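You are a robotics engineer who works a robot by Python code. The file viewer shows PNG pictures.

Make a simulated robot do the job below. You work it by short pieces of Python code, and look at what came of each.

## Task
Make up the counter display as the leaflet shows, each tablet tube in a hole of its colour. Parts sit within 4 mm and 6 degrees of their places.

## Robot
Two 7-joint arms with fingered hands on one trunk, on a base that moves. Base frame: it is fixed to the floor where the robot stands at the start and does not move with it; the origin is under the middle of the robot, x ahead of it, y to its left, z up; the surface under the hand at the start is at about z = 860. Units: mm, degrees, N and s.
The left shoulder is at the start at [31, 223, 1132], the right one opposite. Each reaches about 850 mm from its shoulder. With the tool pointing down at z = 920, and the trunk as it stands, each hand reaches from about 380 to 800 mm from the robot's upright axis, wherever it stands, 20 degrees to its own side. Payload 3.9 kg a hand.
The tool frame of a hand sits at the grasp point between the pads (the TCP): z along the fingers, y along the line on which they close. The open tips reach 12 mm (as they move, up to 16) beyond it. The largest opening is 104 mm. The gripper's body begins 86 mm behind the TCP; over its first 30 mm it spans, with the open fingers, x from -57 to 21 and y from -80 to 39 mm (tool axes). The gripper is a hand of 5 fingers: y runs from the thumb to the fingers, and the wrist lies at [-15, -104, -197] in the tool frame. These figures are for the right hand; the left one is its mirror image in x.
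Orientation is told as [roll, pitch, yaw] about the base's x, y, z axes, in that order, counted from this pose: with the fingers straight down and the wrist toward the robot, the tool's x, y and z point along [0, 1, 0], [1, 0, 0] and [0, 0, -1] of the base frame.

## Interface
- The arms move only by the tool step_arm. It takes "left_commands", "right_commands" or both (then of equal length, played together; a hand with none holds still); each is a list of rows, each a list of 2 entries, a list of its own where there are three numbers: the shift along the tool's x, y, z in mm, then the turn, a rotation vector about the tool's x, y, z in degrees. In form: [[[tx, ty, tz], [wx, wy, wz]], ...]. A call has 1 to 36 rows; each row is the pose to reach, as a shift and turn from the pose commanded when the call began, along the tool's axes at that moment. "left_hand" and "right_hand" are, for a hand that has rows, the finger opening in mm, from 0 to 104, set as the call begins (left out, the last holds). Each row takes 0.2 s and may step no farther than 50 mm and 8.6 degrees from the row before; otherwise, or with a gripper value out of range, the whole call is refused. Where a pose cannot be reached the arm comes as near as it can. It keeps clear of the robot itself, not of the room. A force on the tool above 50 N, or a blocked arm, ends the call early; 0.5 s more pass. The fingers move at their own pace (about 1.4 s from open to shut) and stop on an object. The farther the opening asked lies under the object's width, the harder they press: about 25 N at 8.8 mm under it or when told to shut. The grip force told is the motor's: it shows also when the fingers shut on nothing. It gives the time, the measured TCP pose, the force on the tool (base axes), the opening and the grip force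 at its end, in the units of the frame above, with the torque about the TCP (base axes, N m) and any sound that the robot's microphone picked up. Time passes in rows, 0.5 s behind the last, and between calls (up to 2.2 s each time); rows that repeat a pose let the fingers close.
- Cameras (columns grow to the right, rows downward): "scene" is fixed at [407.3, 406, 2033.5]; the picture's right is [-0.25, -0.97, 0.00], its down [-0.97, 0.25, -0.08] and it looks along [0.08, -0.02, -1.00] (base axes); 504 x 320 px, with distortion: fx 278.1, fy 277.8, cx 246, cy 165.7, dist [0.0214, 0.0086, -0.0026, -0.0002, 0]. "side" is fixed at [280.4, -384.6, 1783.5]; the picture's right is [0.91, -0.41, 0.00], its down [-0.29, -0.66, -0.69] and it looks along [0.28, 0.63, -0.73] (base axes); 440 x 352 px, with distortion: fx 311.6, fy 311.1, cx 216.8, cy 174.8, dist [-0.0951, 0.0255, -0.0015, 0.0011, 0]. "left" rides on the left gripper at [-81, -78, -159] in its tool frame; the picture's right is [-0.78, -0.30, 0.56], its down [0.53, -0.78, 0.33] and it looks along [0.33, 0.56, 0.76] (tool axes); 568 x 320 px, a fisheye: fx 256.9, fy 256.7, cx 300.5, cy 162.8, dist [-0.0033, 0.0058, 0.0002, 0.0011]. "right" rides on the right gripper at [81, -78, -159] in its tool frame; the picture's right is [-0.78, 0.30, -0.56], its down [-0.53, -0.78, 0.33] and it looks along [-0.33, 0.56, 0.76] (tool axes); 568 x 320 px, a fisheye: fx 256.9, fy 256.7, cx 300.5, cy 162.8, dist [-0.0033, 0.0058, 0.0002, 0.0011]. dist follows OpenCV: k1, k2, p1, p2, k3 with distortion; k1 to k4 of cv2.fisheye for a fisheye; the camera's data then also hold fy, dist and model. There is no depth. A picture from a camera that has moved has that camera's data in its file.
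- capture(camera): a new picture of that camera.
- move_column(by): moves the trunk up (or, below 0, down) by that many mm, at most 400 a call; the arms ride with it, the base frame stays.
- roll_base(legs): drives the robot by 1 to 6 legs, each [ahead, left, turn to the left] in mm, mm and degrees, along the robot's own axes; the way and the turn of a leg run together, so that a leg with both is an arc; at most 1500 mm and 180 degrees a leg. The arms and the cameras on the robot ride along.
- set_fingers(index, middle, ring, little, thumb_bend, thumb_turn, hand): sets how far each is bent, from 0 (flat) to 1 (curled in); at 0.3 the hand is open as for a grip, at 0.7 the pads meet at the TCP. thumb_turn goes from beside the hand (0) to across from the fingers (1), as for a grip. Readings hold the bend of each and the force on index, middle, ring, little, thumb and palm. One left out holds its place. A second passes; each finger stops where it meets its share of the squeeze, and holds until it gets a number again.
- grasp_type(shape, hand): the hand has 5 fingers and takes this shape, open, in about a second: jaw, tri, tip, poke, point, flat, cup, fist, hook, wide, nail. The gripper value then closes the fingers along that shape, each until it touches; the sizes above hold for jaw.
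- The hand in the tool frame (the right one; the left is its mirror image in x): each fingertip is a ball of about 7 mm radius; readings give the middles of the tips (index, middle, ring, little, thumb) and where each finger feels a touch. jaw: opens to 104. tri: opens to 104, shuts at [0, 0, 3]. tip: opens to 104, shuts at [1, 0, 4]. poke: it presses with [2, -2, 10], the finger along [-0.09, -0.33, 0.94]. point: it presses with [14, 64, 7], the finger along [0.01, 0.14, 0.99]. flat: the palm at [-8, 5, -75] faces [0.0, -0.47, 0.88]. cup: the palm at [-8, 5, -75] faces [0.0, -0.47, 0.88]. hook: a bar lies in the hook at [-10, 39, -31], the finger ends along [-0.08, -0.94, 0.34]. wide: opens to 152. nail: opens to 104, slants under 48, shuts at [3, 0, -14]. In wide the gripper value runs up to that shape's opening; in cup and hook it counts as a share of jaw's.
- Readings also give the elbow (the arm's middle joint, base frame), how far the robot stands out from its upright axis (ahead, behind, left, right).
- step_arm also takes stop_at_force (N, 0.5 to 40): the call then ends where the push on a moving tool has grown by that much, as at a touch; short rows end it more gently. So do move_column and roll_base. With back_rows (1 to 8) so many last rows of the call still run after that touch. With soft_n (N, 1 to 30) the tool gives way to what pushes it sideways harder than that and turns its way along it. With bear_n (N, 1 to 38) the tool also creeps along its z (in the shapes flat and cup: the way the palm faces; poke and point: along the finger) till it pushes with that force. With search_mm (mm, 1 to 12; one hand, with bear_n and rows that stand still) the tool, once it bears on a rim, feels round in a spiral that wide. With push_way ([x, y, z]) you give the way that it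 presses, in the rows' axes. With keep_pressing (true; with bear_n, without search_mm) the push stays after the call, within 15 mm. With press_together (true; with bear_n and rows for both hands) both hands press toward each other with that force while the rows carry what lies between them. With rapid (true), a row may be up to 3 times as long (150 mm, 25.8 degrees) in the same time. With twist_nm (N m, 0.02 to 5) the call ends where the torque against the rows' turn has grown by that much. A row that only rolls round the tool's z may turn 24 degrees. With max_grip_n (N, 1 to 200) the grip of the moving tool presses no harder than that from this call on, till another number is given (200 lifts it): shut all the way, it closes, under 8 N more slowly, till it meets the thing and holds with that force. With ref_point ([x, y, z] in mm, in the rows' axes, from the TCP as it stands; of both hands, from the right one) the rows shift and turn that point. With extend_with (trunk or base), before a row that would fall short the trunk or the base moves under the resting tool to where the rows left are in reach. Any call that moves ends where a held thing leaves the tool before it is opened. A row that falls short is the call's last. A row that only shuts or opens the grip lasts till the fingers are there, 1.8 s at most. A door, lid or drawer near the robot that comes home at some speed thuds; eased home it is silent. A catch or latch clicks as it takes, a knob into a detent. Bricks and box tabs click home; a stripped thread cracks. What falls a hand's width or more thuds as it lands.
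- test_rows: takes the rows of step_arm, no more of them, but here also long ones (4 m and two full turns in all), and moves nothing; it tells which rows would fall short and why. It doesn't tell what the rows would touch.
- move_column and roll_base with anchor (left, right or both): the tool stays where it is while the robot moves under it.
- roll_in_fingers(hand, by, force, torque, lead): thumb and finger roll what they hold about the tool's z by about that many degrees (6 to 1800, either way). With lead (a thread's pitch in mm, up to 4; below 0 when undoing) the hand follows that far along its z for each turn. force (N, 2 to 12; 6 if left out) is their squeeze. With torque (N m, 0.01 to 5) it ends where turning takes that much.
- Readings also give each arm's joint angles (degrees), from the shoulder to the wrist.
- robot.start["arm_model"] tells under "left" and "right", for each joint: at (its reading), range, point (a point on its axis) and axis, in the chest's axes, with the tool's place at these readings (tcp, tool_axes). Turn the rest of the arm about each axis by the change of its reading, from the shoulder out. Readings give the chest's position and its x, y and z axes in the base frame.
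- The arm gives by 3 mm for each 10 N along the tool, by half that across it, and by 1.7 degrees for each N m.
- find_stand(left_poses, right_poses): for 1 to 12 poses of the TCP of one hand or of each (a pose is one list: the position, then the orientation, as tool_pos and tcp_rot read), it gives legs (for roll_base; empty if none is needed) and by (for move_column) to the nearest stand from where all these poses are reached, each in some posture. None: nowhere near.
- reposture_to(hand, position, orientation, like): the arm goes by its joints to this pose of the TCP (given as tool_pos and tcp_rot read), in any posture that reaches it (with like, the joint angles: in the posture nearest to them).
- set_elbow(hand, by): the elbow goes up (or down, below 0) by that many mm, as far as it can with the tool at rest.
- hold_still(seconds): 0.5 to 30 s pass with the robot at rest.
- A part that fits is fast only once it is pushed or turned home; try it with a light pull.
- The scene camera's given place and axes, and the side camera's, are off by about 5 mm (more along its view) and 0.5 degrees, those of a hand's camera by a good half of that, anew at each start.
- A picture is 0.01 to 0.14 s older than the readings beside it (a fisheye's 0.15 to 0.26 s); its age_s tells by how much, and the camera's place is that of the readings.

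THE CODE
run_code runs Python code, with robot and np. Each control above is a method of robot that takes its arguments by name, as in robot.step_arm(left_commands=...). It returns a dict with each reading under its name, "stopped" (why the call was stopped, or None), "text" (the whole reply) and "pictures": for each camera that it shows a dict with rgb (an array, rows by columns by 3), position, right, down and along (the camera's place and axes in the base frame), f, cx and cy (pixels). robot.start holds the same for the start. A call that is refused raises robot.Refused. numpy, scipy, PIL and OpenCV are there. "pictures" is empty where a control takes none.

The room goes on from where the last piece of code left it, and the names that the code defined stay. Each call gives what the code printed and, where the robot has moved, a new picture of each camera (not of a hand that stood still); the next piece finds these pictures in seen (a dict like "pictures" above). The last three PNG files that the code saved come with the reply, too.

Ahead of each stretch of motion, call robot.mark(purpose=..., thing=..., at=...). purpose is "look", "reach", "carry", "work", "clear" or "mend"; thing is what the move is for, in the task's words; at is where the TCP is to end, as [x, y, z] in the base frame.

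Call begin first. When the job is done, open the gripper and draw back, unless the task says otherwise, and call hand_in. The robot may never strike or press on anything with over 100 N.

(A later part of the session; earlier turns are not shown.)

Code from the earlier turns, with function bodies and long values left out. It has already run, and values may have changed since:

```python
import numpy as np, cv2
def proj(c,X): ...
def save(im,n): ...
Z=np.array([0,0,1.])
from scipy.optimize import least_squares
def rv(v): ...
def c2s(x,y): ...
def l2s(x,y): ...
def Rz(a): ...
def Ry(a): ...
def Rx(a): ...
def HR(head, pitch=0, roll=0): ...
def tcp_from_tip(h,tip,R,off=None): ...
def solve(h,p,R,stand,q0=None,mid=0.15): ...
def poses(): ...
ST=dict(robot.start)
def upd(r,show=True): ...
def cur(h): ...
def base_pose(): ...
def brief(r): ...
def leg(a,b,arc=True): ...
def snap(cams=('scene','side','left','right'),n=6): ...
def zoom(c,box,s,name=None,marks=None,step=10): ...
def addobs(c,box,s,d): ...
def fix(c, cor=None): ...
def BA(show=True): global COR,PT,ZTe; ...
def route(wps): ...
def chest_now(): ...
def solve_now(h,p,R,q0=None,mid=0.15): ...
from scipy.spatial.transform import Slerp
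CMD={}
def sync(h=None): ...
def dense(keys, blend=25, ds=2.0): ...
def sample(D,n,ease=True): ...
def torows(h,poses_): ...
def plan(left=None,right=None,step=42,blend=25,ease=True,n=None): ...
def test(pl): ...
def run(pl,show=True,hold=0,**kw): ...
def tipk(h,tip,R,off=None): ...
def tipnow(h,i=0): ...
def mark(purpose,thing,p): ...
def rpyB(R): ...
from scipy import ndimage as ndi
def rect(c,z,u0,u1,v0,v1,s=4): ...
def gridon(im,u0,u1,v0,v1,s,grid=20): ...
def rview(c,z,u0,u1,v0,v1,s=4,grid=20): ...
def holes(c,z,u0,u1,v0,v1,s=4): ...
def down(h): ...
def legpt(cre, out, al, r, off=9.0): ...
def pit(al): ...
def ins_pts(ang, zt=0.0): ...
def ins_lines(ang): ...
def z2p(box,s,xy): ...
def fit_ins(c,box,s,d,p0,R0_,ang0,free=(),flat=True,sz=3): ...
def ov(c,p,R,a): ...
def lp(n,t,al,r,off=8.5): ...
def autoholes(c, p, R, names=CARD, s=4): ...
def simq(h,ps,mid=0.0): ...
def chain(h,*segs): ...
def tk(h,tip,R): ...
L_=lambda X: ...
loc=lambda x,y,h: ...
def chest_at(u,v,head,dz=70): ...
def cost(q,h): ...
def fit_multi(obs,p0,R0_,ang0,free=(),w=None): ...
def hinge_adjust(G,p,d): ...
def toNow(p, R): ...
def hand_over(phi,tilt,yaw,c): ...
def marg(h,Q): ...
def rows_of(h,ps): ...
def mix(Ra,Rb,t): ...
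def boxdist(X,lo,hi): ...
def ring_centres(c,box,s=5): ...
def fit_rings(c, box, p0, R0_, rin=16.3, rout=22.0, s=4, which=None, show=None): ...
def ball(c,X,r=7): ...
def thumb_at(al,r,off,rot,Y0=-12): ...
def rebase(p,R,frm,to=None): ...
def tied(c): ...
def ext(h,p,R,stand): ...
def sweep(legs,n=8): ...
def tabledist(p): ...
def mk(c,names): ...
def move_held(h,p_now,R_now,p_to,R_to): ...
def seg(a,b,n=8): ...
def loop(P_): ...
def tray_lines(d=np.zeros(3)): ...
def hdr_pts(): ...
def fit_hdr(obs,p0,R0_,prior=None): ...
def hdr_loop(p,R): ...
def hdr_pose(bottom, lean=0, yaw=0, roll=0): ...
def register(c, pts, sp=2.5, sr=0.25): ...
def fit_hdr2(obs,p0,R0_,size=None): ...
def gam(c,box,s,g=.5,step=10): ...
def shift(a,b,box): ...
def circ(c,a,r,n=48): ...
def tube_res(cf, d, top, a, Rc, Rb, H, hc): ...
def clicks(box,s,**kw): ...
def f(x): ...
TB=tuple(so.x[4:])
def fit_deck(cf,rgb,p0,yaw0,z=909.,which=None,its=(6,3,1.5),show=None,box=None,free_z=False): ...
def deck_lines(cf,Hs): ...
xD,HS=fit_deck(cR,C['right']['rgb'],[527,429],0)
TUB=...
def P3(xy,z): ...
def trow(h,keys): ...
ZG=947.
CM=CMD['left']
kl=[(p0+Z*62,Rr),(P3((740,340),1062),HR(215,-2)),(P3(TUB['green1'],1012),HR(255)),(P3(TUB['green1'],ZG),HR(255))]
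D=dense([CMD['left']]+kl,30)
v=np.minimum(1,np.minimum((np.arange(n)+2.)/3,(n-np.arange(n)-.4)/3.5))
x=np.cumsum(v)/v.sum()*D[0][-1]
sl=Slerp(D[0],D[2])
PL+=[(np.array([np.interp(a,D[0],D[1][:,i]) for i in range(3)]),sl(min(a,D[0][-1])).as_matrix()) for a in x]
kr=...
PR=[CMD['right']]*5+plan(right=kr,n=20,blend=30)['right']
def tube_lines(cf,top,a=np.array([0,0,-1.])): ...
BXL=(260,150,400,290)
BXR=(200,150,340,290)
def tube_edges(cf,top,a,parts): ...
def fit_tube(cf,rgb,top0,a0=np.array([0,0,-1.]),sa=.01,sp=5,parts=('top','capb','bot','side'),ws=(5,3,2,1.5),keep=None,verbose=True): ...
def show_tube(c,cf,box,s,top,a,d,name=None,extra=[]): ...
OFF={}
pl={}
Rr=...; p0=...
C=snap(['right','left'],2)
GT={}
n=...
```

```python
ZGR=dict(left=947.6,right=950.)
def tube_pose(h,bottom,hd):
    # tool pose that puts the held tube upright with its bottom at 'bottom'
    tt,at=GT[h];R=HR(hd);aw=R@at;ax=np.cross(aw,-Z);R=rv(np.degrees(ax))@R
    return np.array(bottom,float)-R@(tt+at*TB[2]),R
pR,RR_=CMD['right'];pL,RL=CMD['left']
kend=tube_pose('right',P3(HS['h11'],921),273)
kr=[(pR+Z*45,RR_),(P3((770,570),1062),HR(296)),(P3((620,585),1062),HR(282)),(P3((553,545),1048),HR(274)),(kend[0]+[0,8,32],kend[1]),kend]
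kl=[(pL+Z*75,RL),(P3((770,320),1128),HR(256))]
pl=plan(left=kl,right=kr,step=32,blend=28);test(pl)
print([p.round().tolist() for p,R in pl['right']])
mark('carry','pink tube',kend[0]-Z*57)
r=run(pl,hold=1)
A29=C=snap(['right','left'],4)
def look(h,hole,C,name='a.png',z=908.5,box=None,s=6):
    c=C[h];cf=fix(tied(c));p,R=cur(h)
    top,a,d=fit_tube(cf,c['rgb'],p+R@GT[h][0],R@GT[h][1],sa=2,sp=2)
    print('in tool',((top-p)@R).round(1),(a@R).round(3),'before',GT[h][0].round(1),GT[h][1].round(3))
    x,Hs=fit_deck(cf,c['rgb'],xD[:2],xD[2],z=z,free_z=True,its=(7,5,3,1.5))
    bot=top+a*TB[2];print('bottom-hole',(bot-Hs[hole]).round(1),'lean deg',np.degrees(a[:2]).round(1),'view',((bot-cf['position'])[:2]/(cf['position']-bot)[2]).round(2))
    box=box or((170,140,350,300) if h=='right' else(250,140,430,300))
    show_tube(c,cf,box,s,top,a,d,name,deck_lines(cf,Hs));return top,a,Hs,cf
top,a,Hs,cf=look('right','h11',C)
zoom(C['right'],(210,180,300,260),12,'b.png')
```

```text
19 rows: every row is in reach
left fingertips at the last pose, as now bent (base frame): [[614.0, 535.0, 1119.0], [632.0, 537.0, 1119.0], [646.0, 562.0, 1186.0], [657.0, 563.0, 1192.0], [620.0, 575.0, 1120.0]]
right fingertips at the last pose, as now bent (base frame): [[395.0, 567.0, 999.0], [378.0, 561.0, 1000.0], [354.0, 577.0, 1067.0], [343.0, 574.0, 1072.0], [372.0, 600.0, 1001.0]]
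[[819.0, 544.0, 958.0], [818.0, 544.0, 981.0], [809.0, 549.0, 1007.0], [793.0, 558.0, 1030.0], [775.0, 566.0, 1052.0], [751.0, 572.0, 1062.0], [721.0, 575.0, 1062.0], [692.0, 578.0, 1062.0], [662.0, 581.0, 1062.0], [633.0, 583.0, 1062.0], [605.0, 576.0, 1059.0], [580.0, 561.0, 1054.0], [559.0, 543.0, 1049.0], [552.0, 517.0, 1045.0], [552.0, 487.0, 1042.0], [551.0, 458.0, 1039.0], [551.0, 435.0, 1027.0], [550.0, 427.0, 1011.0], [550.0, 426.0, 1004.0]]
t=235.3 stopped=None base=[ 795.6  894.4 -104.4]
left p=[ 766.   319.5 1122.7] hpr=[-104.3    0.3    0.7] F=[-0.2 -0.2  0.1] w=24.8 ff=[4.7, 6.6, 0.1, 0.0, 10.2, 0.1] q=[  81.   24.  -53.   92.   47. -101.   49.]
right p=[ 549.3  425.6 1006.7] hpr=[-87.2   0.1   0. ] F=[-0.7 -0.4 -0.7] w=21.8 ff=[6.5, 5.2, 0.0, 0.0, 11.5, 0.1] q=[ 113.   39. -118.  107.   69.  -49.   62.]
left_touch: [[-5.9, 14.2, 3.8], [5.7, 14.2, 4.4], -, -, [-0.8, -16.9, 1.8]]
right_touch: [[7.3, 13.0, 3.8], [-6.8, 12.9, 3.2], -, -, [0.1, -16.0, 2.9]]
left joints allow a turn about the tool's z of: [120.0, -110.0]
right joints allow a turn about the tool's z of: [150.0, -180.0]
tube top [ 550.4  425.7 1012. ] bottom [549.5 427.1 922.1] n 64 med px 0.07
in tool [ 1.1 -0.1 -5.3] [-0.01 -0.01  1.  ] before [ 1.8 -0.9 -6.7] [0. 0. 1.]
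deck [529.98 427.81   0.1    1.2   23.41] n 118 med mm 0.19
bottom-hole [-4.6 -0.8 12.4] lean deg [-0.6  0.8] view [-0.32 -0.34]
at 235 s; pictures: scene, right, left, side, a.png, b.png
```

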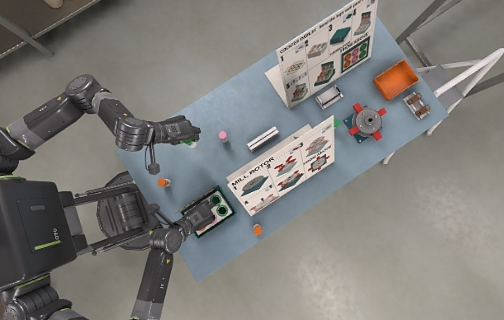

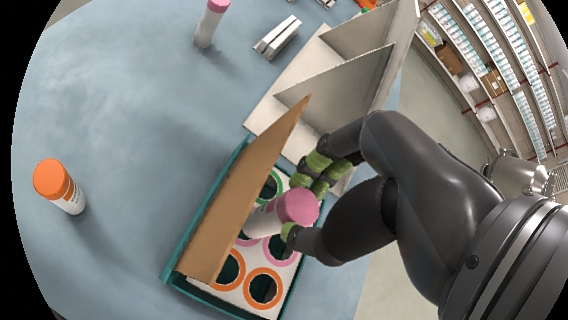

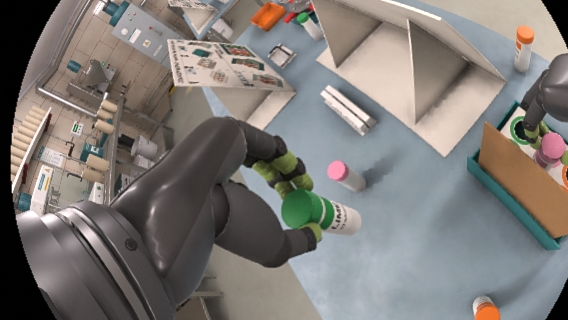

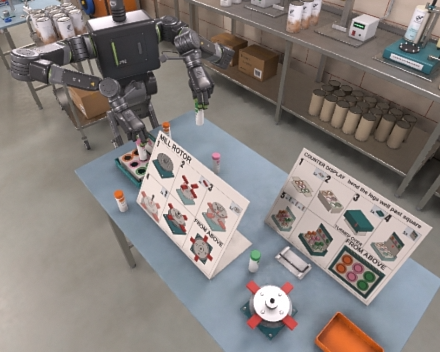

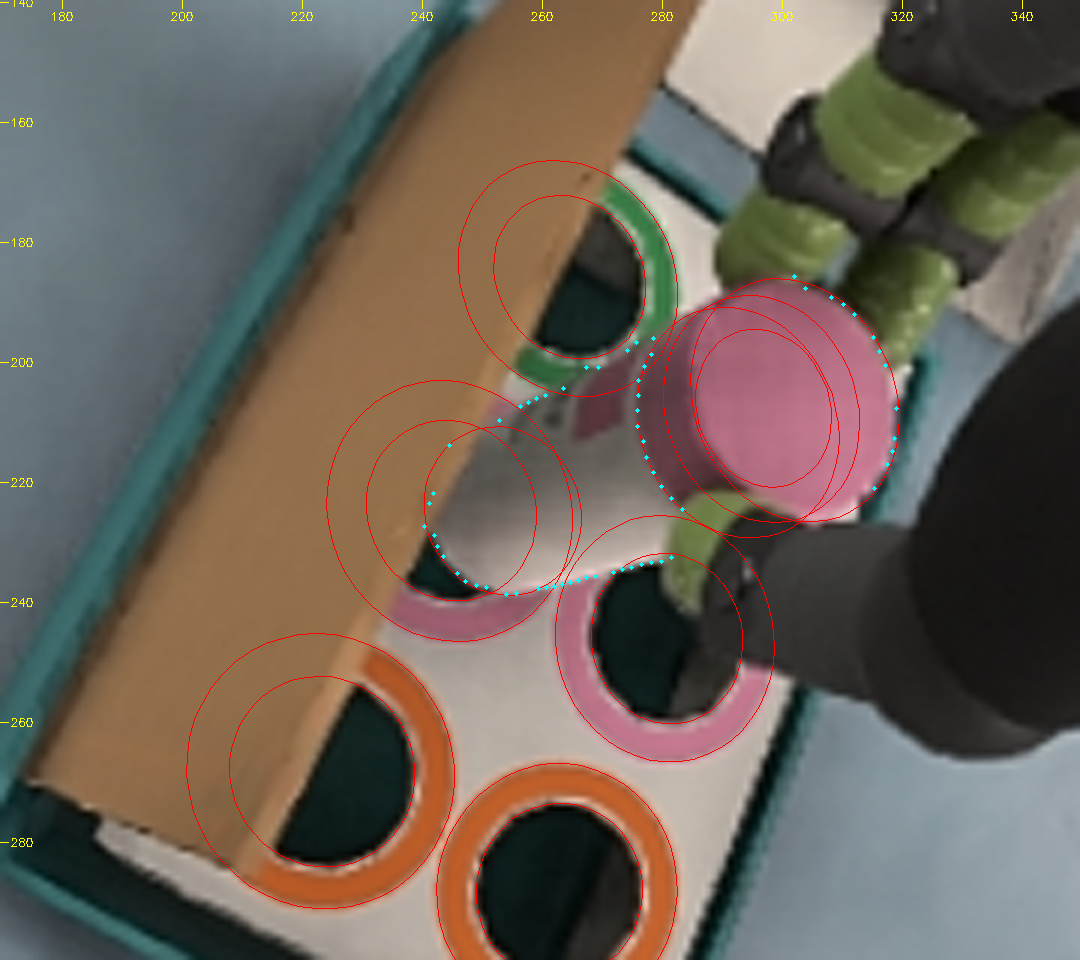

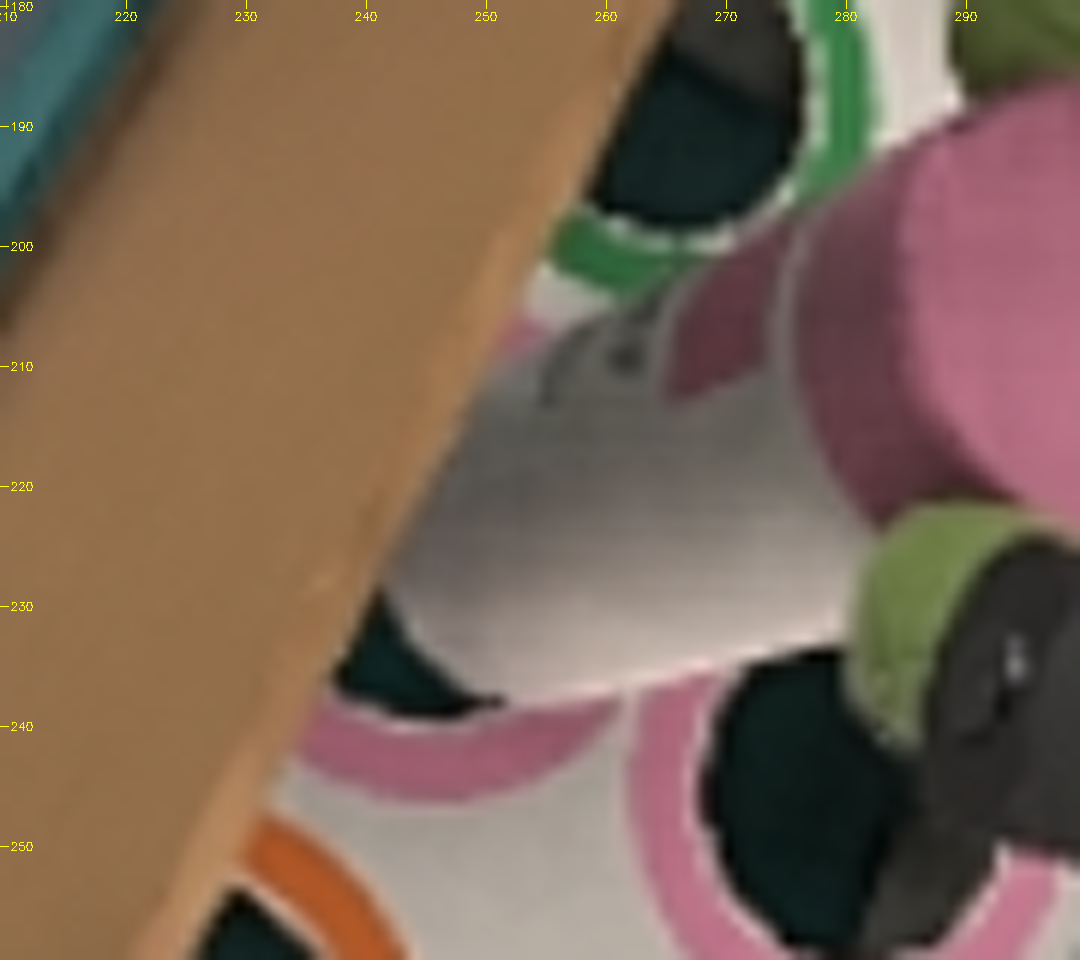

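```python
def insert_rows(h,top,a,Hs,hole,cf,gap,depth=45.5):
    bot=top+a*TB[2];v=(bot-cf['position']);v=v/-v[2]
    bot2=bot+v*((bot-Hs[hole])[2]-gap)
    p,R=cur(h);p0,Rr=CMD[h];dR=rv(np.degrees(np.cross(a,-Z)))
    def at(z,f=1.):
        tgt=Hs[hole]+Z*z;tgt[:2]=bot2[:2]+f*(tgt[:2]-bot2[:2])
        return p0+(tgt+dR@(p-bot2)-p),dR@Rr
    zs=[z for z in (gap-9,) if z>8]
    return [at(max(gap-2,6),.7)]+[at(z) for z in zs+[5,3.5,2,.5,-1,-3,-6,-11,-16,-21,-26,-31,-36,-40,-43,-depth]]
P_=insert_rows('right',top,a,Hs,'h11',cf,10.8);print(CMD['right'][0].round(1),P_[1][0].round(1),P_[-1][0].round(1));test({'right':P_})
r=run({'right':P_},stop_at_force=3)
A30=C=snap(['right','left'],3)
zoom(C['right'],(170,120,370,320),5,'a.png',step=20);zoom(C['left'],(460,70,568,260),5,'b.png',step=20)
```

```text
[ 550.5  425.8 1004.2] [554.7 428.4 998.4] [554.7 428.4 947.9]
17 rows: every row is in reach
right fingertips at the last pose, as now bent (base frame): [[398.0, 571.0, 943.0], [381.0, 565.0, 944.0], [357.0, 580.0, 1013.0], [346.0, 576.0, 1018.0], [375.0, 604.0, 944.0]]
t=239.4 stopped=stopped in row 17 (right hand): the force on the tool changed by as much as was asked; the commanded pose now lies on the row's line, as far along as the tool got base=[ 795.6  894.4 -104.4]
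left p=[ 766.1  319.3 1122.6] hpr=[-104.3    0.3    0.7] F=[-0.6  0.1 -1.1] w=24.8 ff=[3.9, 6.4, 0.0, 0.1, 10.4, 0.0] q=[  81.   24.  -53.   92.   47. -101.   49.]
right p=[553.1 427.6 953. ] hpr=[-87.1  -0.4   0.9] F=[ 0.5 -0.3  0.6] w=22.5 ff=[7.3, 4.8, 0.1, 0.0, 12.5, 0.0] q=[ 106.   38. -119.  107.   58.  -46.   69.]
left_touch: [[-5.5, 13.2, 3.6], [7.0, 13.8, 3.5], -, -, [0.8, -16.2, 2.5]]
right_touch: [[8.1, 12.7, 3.9], [-7.1, 11.0, 4.1], -, -, [0.6, -16.2, 3.3]]
right joints allow a turn about the tool's z of: [140.0, -20.0]
stopped in row 17 (right hand): the force on the tool changed by as much as was asked; the commanded pose now lies on the row's line, as far along as the tool got
at 239 s; pictures: scene, right, side, a.png, b.png
```

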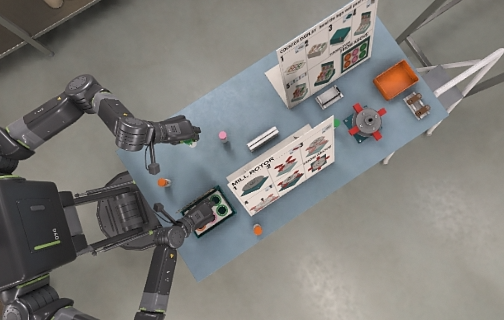

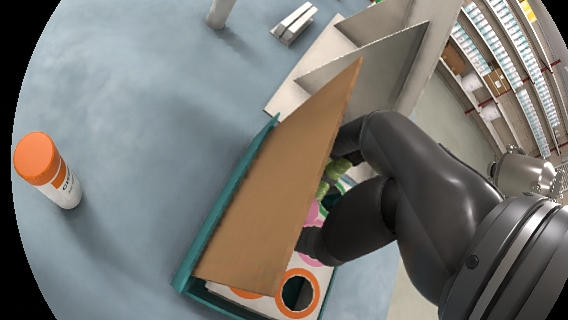

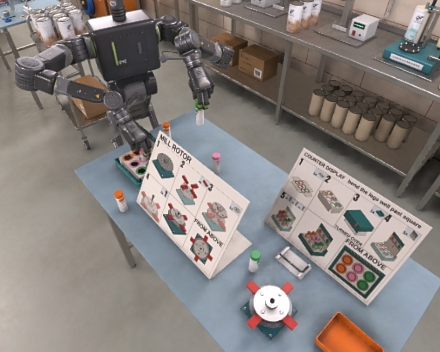

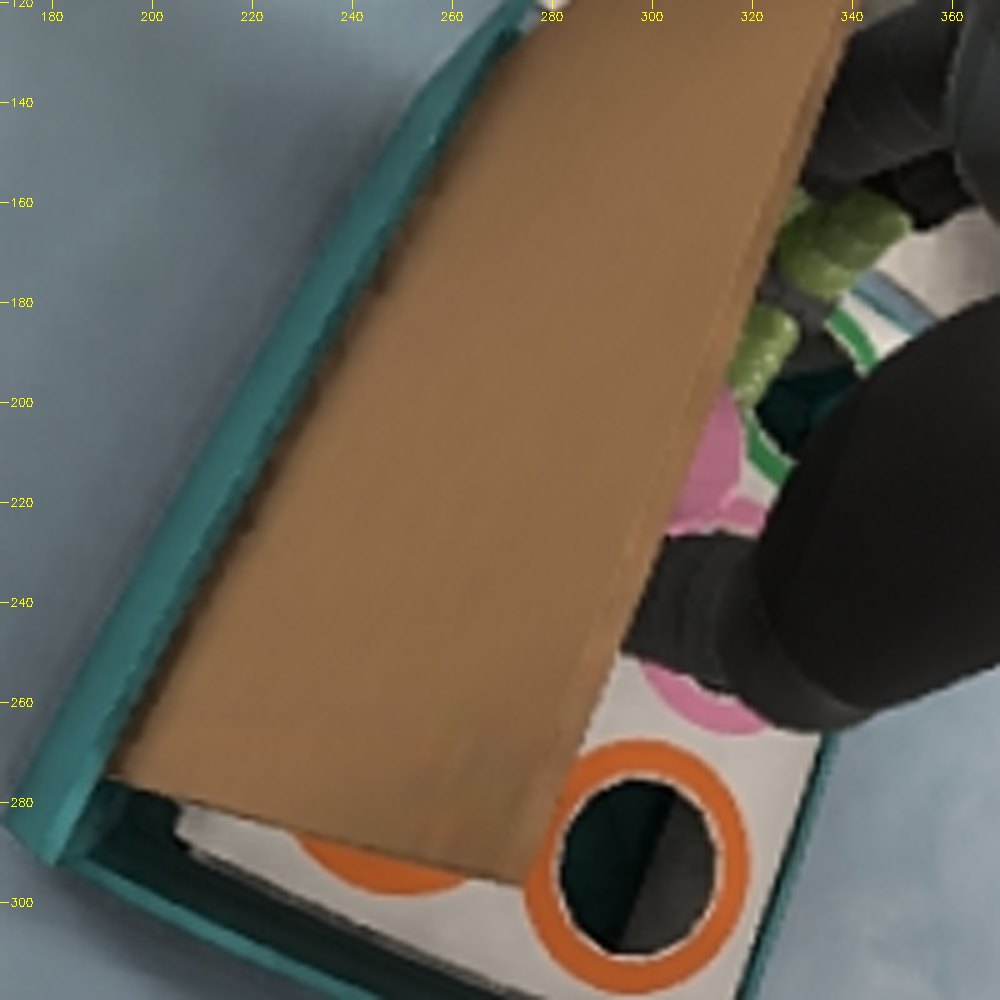

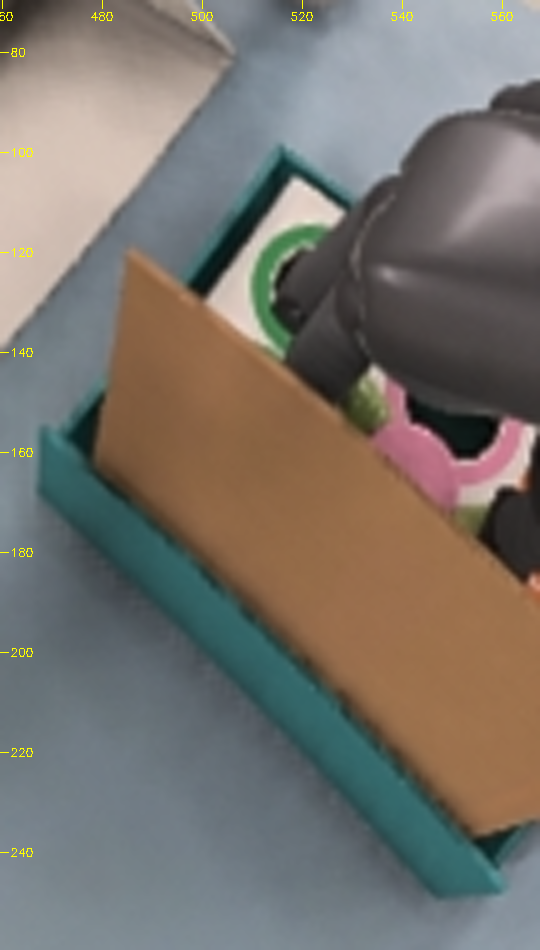

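```python
def flow(h,keys,n,blend=28,v0=2.,tail=3.):
    D=dense([CMD[h]]+[(np.array(p,float),R) for p,R in keys],blend)
    v=np.minimum(1,np.minimum((np.arange(n)+v0)/3,(n-np.arange(n)-.4)/tail));x=np.cumsum(v)/v.sum()*D[0][-1];sl=Slerp(D[0],D[2])
    return [(np.array([np.interp(a,D[0],D[1][:,i]) for i in range(3)]),sl(min(a,D[0][-1])).as_matrix()) for a in x]
def leave(h,keys,n,still=3):
    p0,Rr=CM=CMD[h];P_=[(p0,Rr)]*still+[(p0+Z*d,Rr) for d in(3,11,24)]
    CMD[h]=P_[-1];P_+=flow(h,[(p0+Z*48,Rr)]+keys,n);CMD[h]=CM;return P_
PR=leave('right',[(P3((450,385),1012),HR(266)),(P3(TUB['orange2'],1005),HR(262)),(P3(TUB['orange2'],948),HR(262))],13)
test({'right':PR})
mark('reach','orange tube',P3(TUB['orange2'],948))
r=run({'right':PR},right_hand=56,hold=1)
A31=C=snap(['right','left','scene'],3)
def see_pick(h,n,C,name='a.png'):
    cf=fix(tied(C[h]));top,a,d=fit_tube(cf,C[h]['rgb'],P3(TUB[n],953),sa=.4,ws=(7,5,3,2,1.5));p,R=cur(h);OFF[h]=(top-p)@R;print(h,'top in tool',OFF[h].round(1),(a@R).round(3))
    show_tube(C[h],cf,BXL if h=='left' else BXR,6,top,a,d,name,[ball(tied(C[h]),tipnow(h,i)) for i in(0,1,4)])
see_pick('right','orange2',C)
zoom(C['left'],(460,70,568,260),5,'b.png',step=20)
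```

```text
19 rows: every row is in reach
right fingertips at the last pose, as now bent (base frame): [[262.0, 389.0, 944.0], [244.0, 385.0, 944.0], [224.0, 404.0, 1014.0], [212.0, 402.0, 1019.0], [246.0, 425.0, 945.0]]
t=244.9 stopped=None base=[ 795.6  894.4 -104.4]
left p=[ 765.9  319.4 1122.9] hpr=[-104.3    0.3    0.7] F=[-0.5 -0.3 -0.2] w=24.8 ff=[3.9, 6.4, 0.0, 0.0, 10.4, 0.0] q=[  81.   24.  -53.   92.   47. -102.   49.]
right p=[366.3 302.  947.7] hpr=[-97.7  -0.2  -0.2] F=[-0.3  0.6 -0.3] w=55.8 ff=[0.1, 0.0, 0.1, 0.1, 0.0, 0.0] q=[  97.   34. -114.   59.   90.  -39.   24.]
left_touch: [[-6.0, 13.2, 3.9], [7.4, 13.9, 4.0], -, -, [1.5, -15.5, 3.0]]
right joints allow a turn about the tool's z of: [80.0, -40.0]
tube top [365.  298.6 953.4] bottom [365.4 298.9 863.5] n 81 med px 0.19
right top in tool [-0.9  3.5 -5.6] [ 0.01 -0.01  1.  ]
at 245 s; pictures: scene, right, side, a.png, b.png
```

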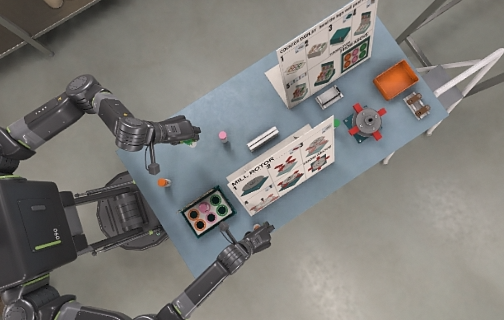

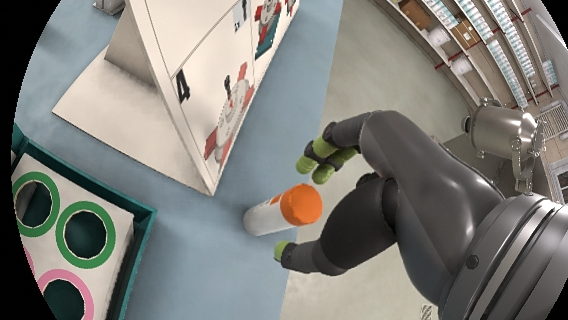

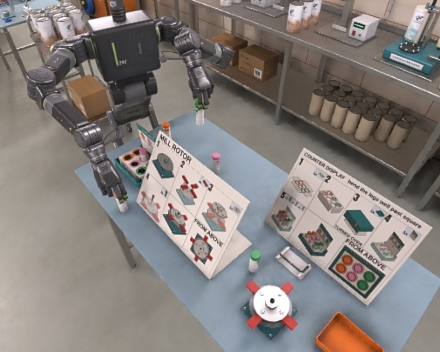

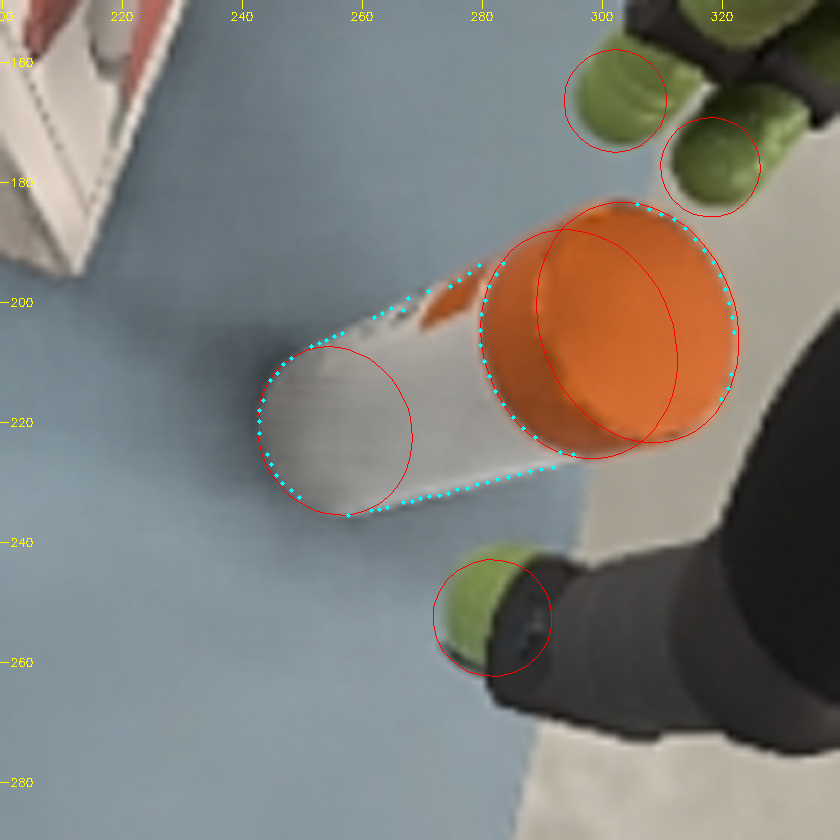

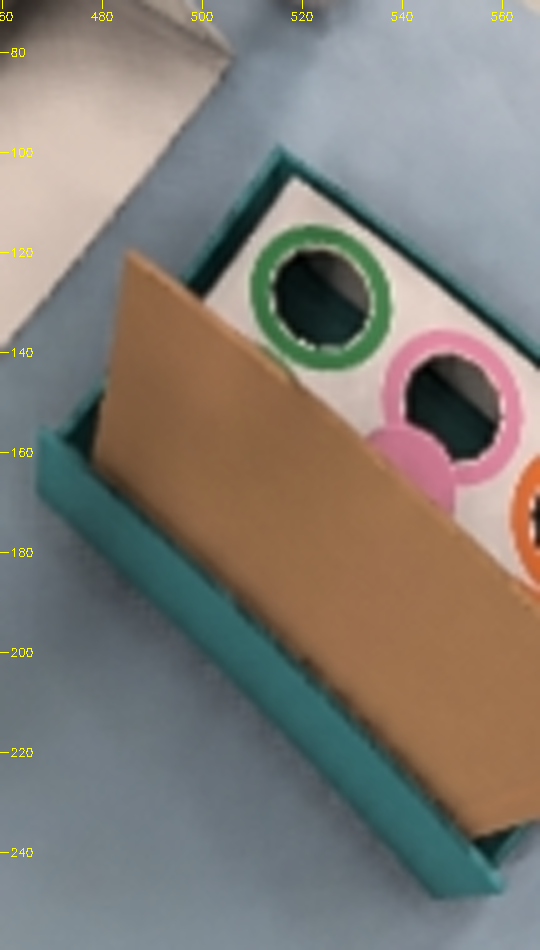

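```python
REF=dict(right=np.array([1.3,0,-6.]),left=np.array([0,-.3,-5.6]))
def grip(h):
    p0,Rr=CMD[h];r=run({h:[(p0+Rr@(OFF[h]-REF[h]),Rr)]*7},show=False,**{h+'_hand':15},max_grip_n=12)
    print(h,ST[h+'_width'],ST[h+'_finger forces'],cur(h)[0].round(1));ZGR[h]=cur(h)[0][2]
    c=snap([h],2)[h];cf=fix(tied(c));p,R=cur(h);top,a,d=fit_tube(cf,c['rgb'],p+R@REF[h],sa=3);GT[h]=((top-p)@R,a@R);print('top in tool',GT[h][0].round(1),(a@R).round(3))
    return min(ST[h+'_finger forces'][i] for i in(0,1,4))>1.5 and abs(a[2])>.997
if grip('right'):
    pR,RR_=CMD['right'];kend=tube_pose('right',Hs['h01']*[1,1,0]+[0,0,922],273)
    kr=[(pR+Z*50,RR_),(P3((410,385),1035),HR(266)),(P3((500,480),1035),HR(272)),(kend[0]+[-3,0,27],kend[1]),kend]
    pl=plan(right=kr,step=30,blend=24);test(pl)
    mark('carry','orange tube',kend[0]-Z*54)
    r=run(pl,hold=1)
    A32=C=snap(['right'],4)
    top,a,Hs,cf=look('right','h01',C);print('gap by arm',cur('right')[0][2]-ZGR['right']-47.5)
```

```text
right 24.5 [5.7, 4.9, 0.0, 0.1, 11.6, 0.0] [365.1 299.2 948. ]
tube top [366.3 299.  955.4] bottom [366.2 300.1 865.5] n 82 med px 0.04
top in tool [ 1.2  0.1 -7.4] [ 0.   -0.02  1.  ]
15 rows: every row is in reach
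right fingertips at the last pose, as now bent (base frame): [[380.0, 622.0, 999.0], [364.0, 615.0, 1000.0], [341.0, 633.0, 1066.0], [330.0, 628.0, 1071.0], [358.0, 654.0, 999.0]]
t=250.4 stopped=None base=[ 795.6  894.4 -104.4]
left p=[ 766.   319.5 1122.9] hpr=[-104.3    0.3    0.7] F=[ 1.5 -0.1 -0.7] w=24.8 ff=[4.0, 6.4, 0.0, 0.0, 10.3, 0.1] q=[  81.   24.  -53.   92.   47. -101.   48.]
right p=[ 552.   481.  1001.5] hpr=[-87.1  -1.2  -0.2] F=[-0.   0.5 -0.4] w=23.5 ff=[6.2, 5.6, 0.1, 0.1, 11.5, 0.1] q=[ 114.   46. -118.  120.   60.  -54.   70.]
left_touch: [[-6.5, 12.7, 4.2], [7.4, 13.7, 3.4], -, -, [1.0, -15.3, 3.2]]
right_touch: [[6.5, 13.2, 4.1], [-6.9, 13.6, 4.2], -, -, [-0.3, -16.5, 2.1]]
right joints allow a turn about the tool's z of: [140.0, -210.0]
tube top [ 552.9  481.1 1009. ] bottom [556.2 482.1 919.1] n 78 med px 0.02
in tool [ 0.9  0.1 -7.5] [ 0.04 -0.03  1.  ] before [ 1.2  0.1 -7.4] [ 0.   -0.02  1.  ]
deck [529.96 427.02   0.79   1.94  23.33] n 52 med mm 0.25
bottom-hole [2.8 2.6 8.7] lean deg [2.1 0.6] view [-0.3  -0.36]
gap by arm 6.0
at 250 s; pictures: scene, right, side, a.png
```

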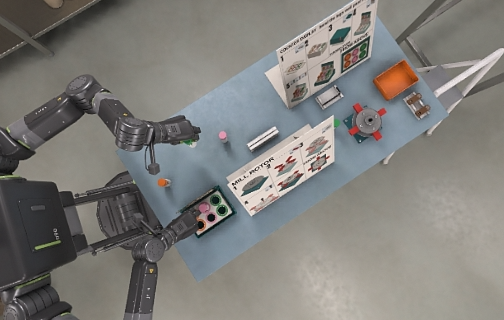

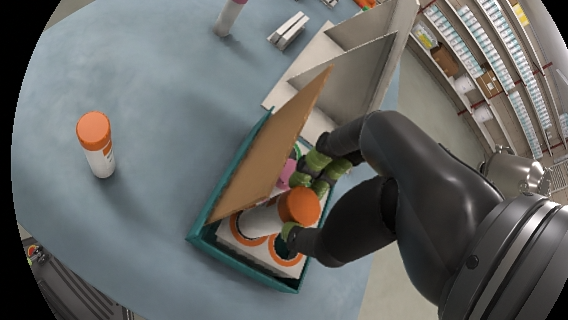

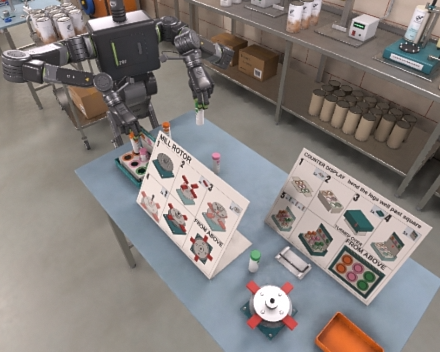

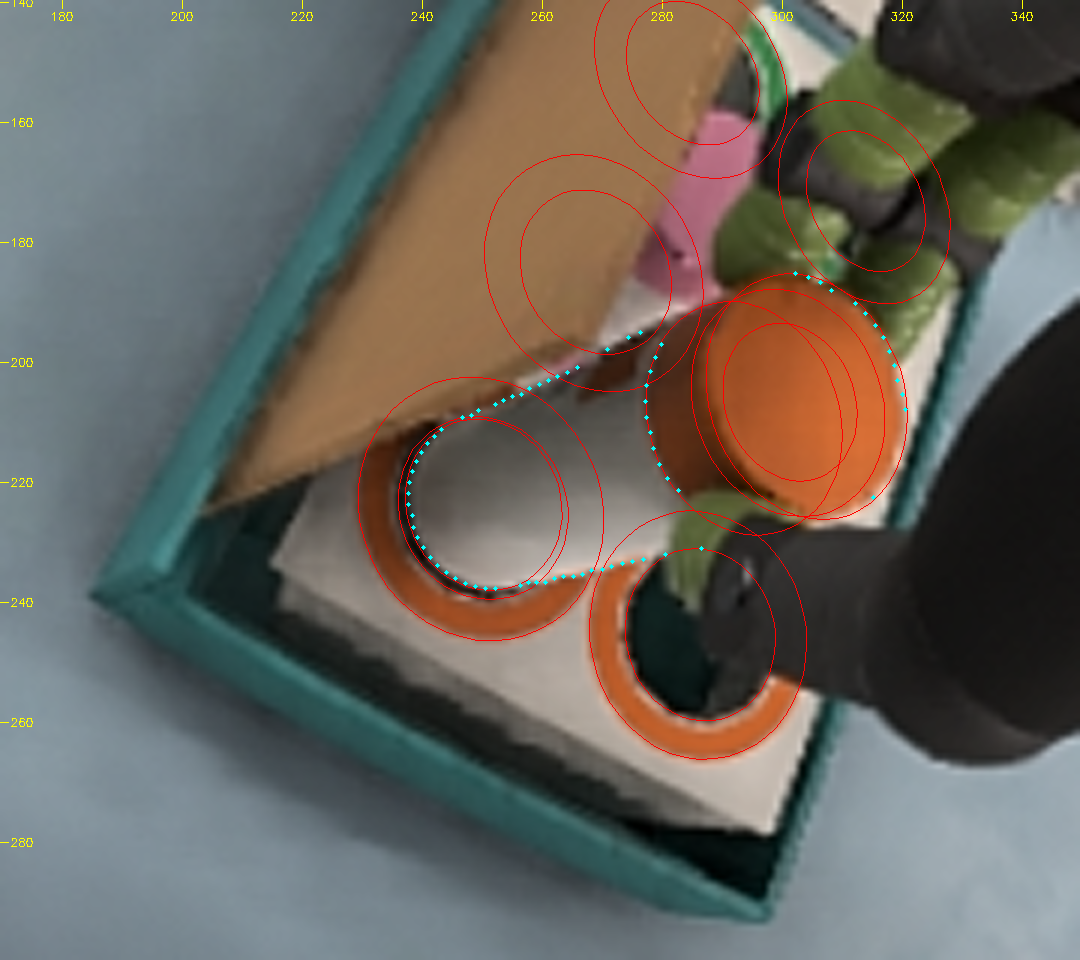

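```python
P_=insert_rows('right',top,a,Hs,'h01',cf,7.5,depth=46);print(CMD['right'][0].round(1),P_[1][0].round(1),P_[-1][0].round(1));test({'right':P_})
r=run({'right':P_},stop_at_force=3)
A33=C=snap(['right','left'],3)
zoom(C['right'],(170,120,370,320),5,'a.png',step=20)
```

```text
[ 552.8  480.  1004.5] [ 553.4  478.8 1002.1] [553.4 478.8 951.1]
17 rows: every row is in reach
right fingertips at the last pose, as now bent (base frame): [[381.0, 620.0, 946.0], [364.0, 614.0, 946.0], [344.0, 630.0, 1016.0], [332.0, 627.0, 1021.0], [358.0, 652.0, 946.0]]
t=252.5 stopped=stopped in row 8 (right hand): the force on the tool changed by as much as was asked; the commanded pose now lies on the row's line, as far along as the tool got base=[ 795.6  894.4 -104.4]
left p=[ 766.1  319.3 1122.5] hpr=[-104.3    0.3    0.7] F=[-0.3 -1.3 -1.2] w=24.7 ff=[4.7, 7.4, 0.0, 0.0, 10.4, 0.1] q=[  81.   24.  -53.   91.   47. -101.   48.]
right p=[554.9 479.3 997.1] hpr=[-87.   -1.8  -2.5] F=[1.  0.5 1.6] w=22.4 ff=[6.4, 6.3, 0.0, 0.0, 11.0, 0.0] q=[ 113.   44. -119.  121.   57.  -55.   72.]
left_touch: [[-6.2, 14.1, 4.3], [5.8, 14.1, 3.8], -, -, [1.1, -16.1, 2.7]]
right_touch: [[7.3, 13.1, 4.8], [-6.2, 11.8, 3.1], -, -, [-0.3, -17.4, 3.1]]
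right joints allow a turn about the tool's z of: [120.0, -210.0]
stopped in row 8 (right hand): the force on the tool changed by as much as was asked; the commanded pose now lies on the row's line, as far along as the tool got
at 252 s; pictures: scene, right, side, a.png
```

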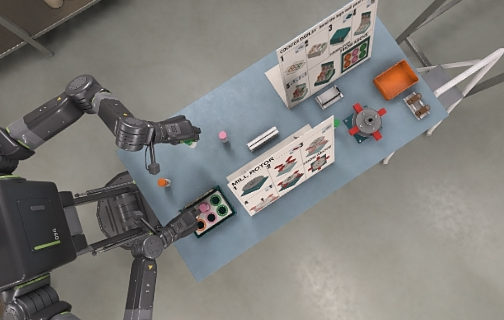

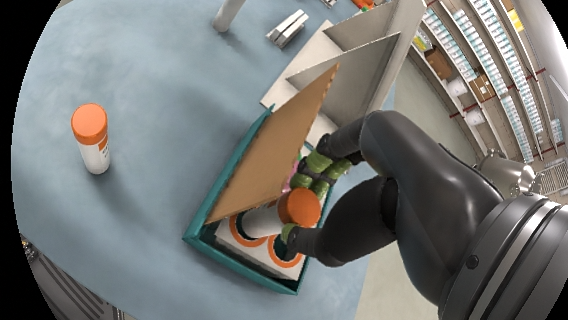

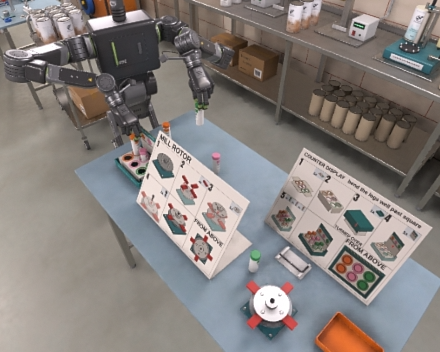

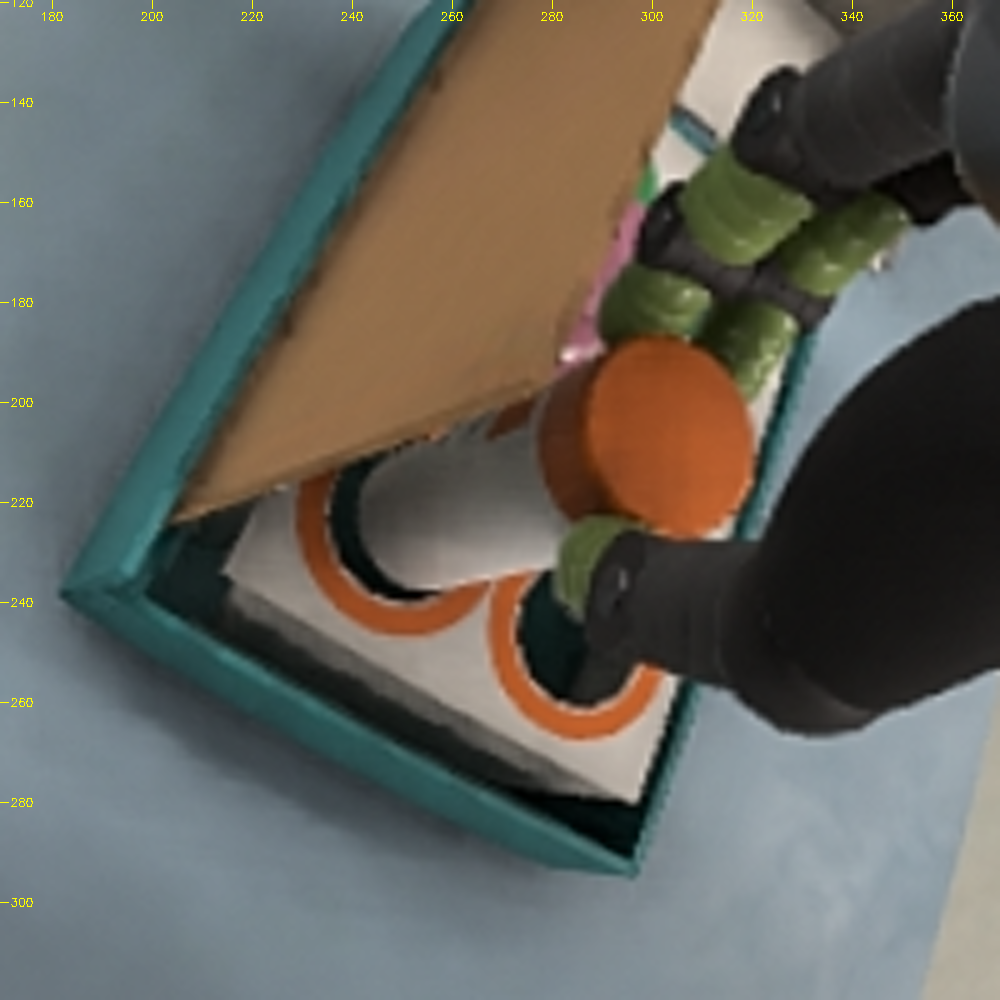

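```python
C=snap(['right'],6)
top,a,Hs,cf=look('right','h01',C);print('gap by arm',cur('right')[0][2]-ZGR['right']-47.5)
zoom(C['right'],(220,190,300,260),14,'b.png')
```

```text
tube top [ 555.6  480.5 1004.2] bottom [552.4 477.4 914.4] n 75 med px 0.22
in tool [ 0.4 -1.  -7.2] [0.01 0.   1.  ] before [ 1.2  0.1 -7.4] [ 0.   -0.02  1.  ]
deck [530.8  426.6    0.13   2.56  23.39] n 48 med mm 0.14
bottom-hole [-2.4 -1.5  3.4] lean deg [-2.1 -2. ] view [-0.36 -0.39]
gap by arm 1.6000000000000227
at 252 s; pictures: a.png, b.png
```

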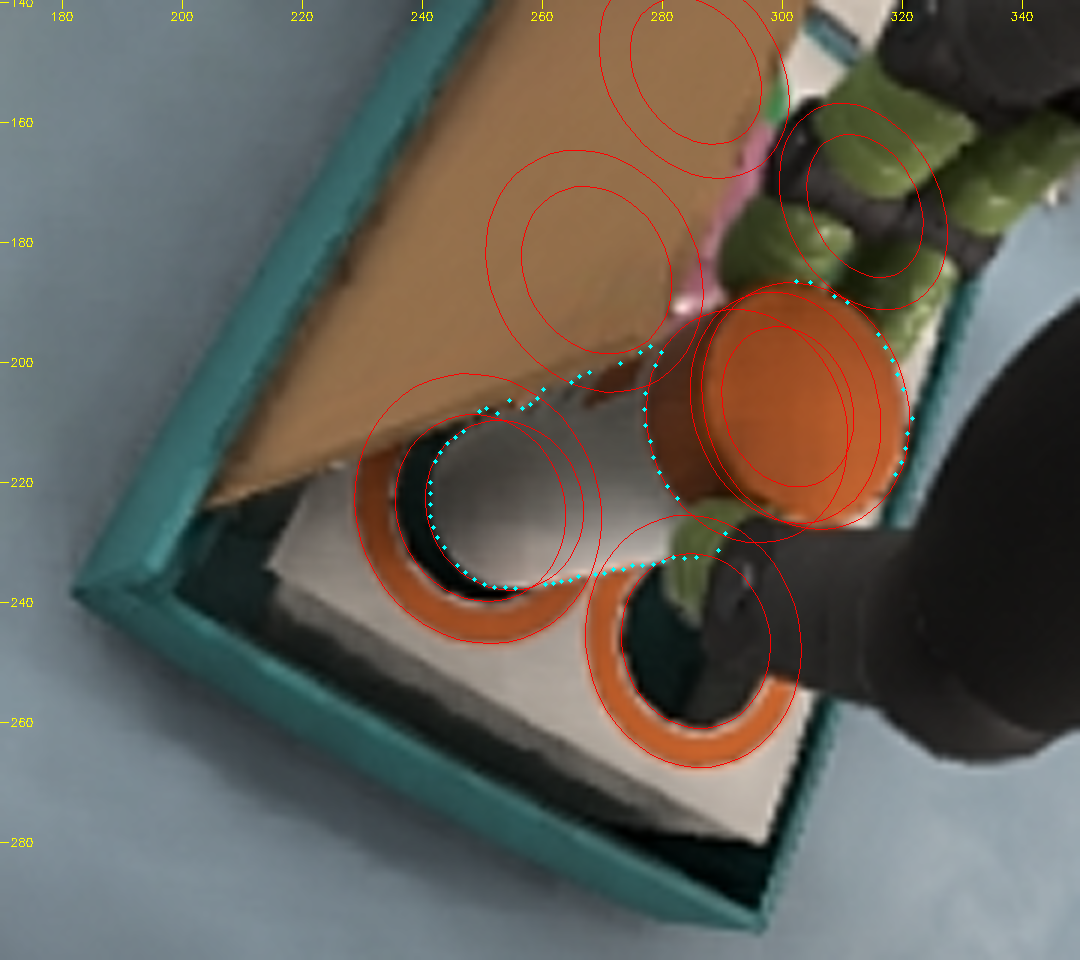

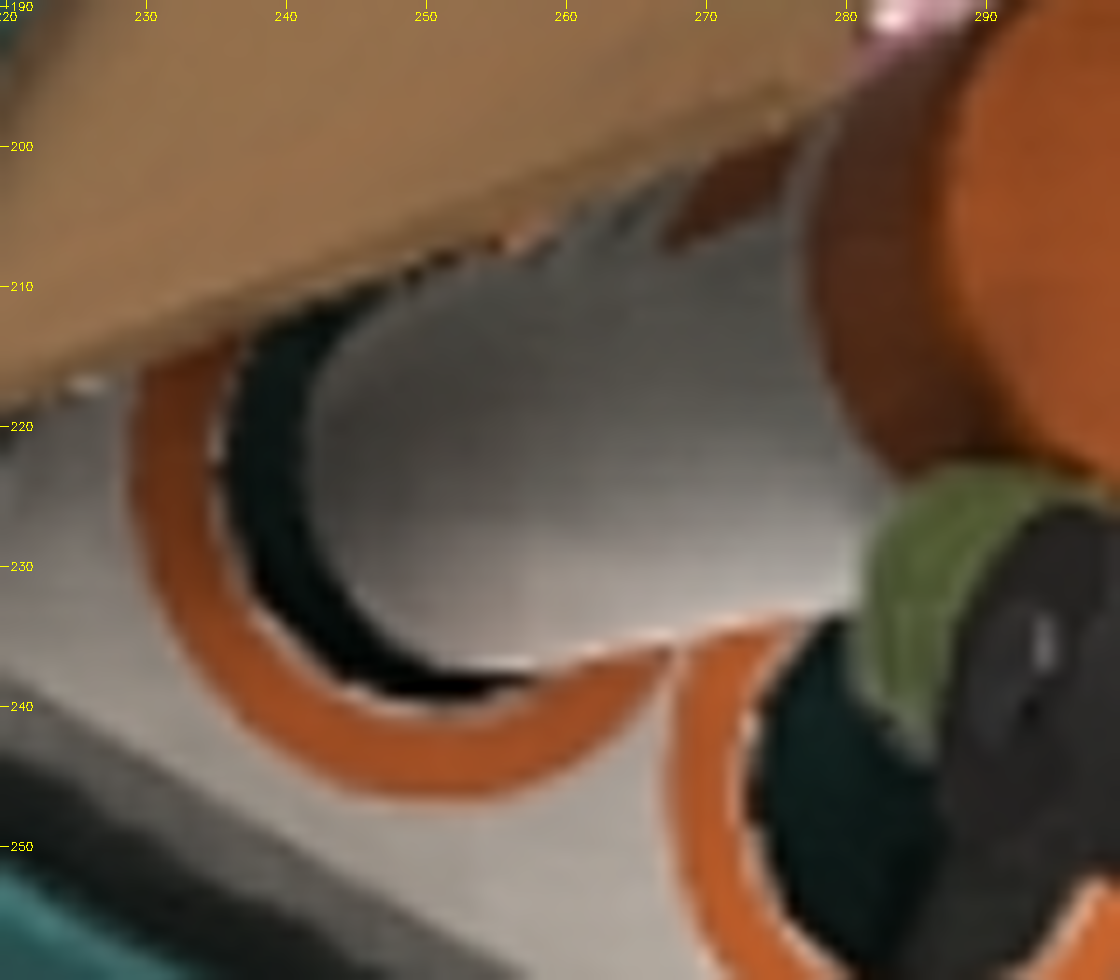

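```python
def insert_rows(h,top,a,Hs,hole,cf,gap,depth=46.5,zs=None,fixlean=False):
    bot=top+a*TB[2];v=(bot-cf['position']);v=v/-v[2]
    bot2=bot+v*((bot-Hs[hole])[2]-gap)
    p,R=cur(h);p0,Rr=CMD[h];dR=rv(np.degrees(np.cross(a,-Z))) if fixlean else np.eye(3)
    print('offset',(bot2-Hs[hole]).round(1))
    def at(z,f=1.):
        tgt=Hs[hole]+Z*z;tgt[:2]=bot2[:2]+f*(tgt[:2]-bot2[:2])
        return p0+(tgt+dR@(p-bot2)-p),dR@Rr
    if zs is None: zs=[max(gap-2,6)]+[z for z in (gap-8,) if z>7]+[5,3.5,2]
    return [at(z) for z in zs+[.5,-1,-3,-6,-11,-16,-21,-26,-31,-36,-40,-43,-45,-depth]]
p0,Rr=CMD['right']
P_=[(p0+Z*2.5,Rr)]+insert_rows('right',top,a,Hs,'h01',cf,0,zs=[3,3,2],fixlean=True);print(CMD['right'][0].round(1),P_[1][0].round(1),P_[-1][0].round(1))
mark('mend','orange tube',P_[-1][0])
r=run({'right':P_},stop_at_force=4)
A33=C=snap(['right','left'],3)
zoom(C['right'],(170,120,370,320),5,'a.png',step=20)
```

```text
offset [-3.6 -2.8  0. ]
[554.9 479.3 997.1] [ 555.5  479.1 1000.2] [555.5 479.1 950.7]
t=256.5 stopped=None base=[ 795.6  894.4 -104.4]
left p=[ 766.1  319.8 1123. ] hpr=[-104.3    0.3    0.7] F=[-0.2 -0.5 -1.3] w=25.3 ff=[5.0, 6.8, 0.0, 0.0, 10.9, 0.0] q=[  81.   24.  -53.   92.   47. -101.   49.]
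right p=[553.  477.8 950.5] hpr=[-87.1   0.1  -0.6] F=[-0.5  0.5  2.4] w=22.4 ff=[6.3, 7.0, 0.0, 0.1, 11.9, 0.0] q=[ 106.   44. -119.  118.   52.  -52.   74.]
left_touch: [[-5.7, 14.2, 3.9], [6.0, 13.8, 3.5], -, -, [-0.5, -15.6, 2.7]]
right_touch: [[7.3, 13.2, 3.2], [-5.9, 11.1, 3.3], -, -, [-0.6, -16.8, 2.9]]
right joints allow a turn about the tool's z of: [120.0, -30.0]
at 257 s; pictures: scene, right, side, a.png
```

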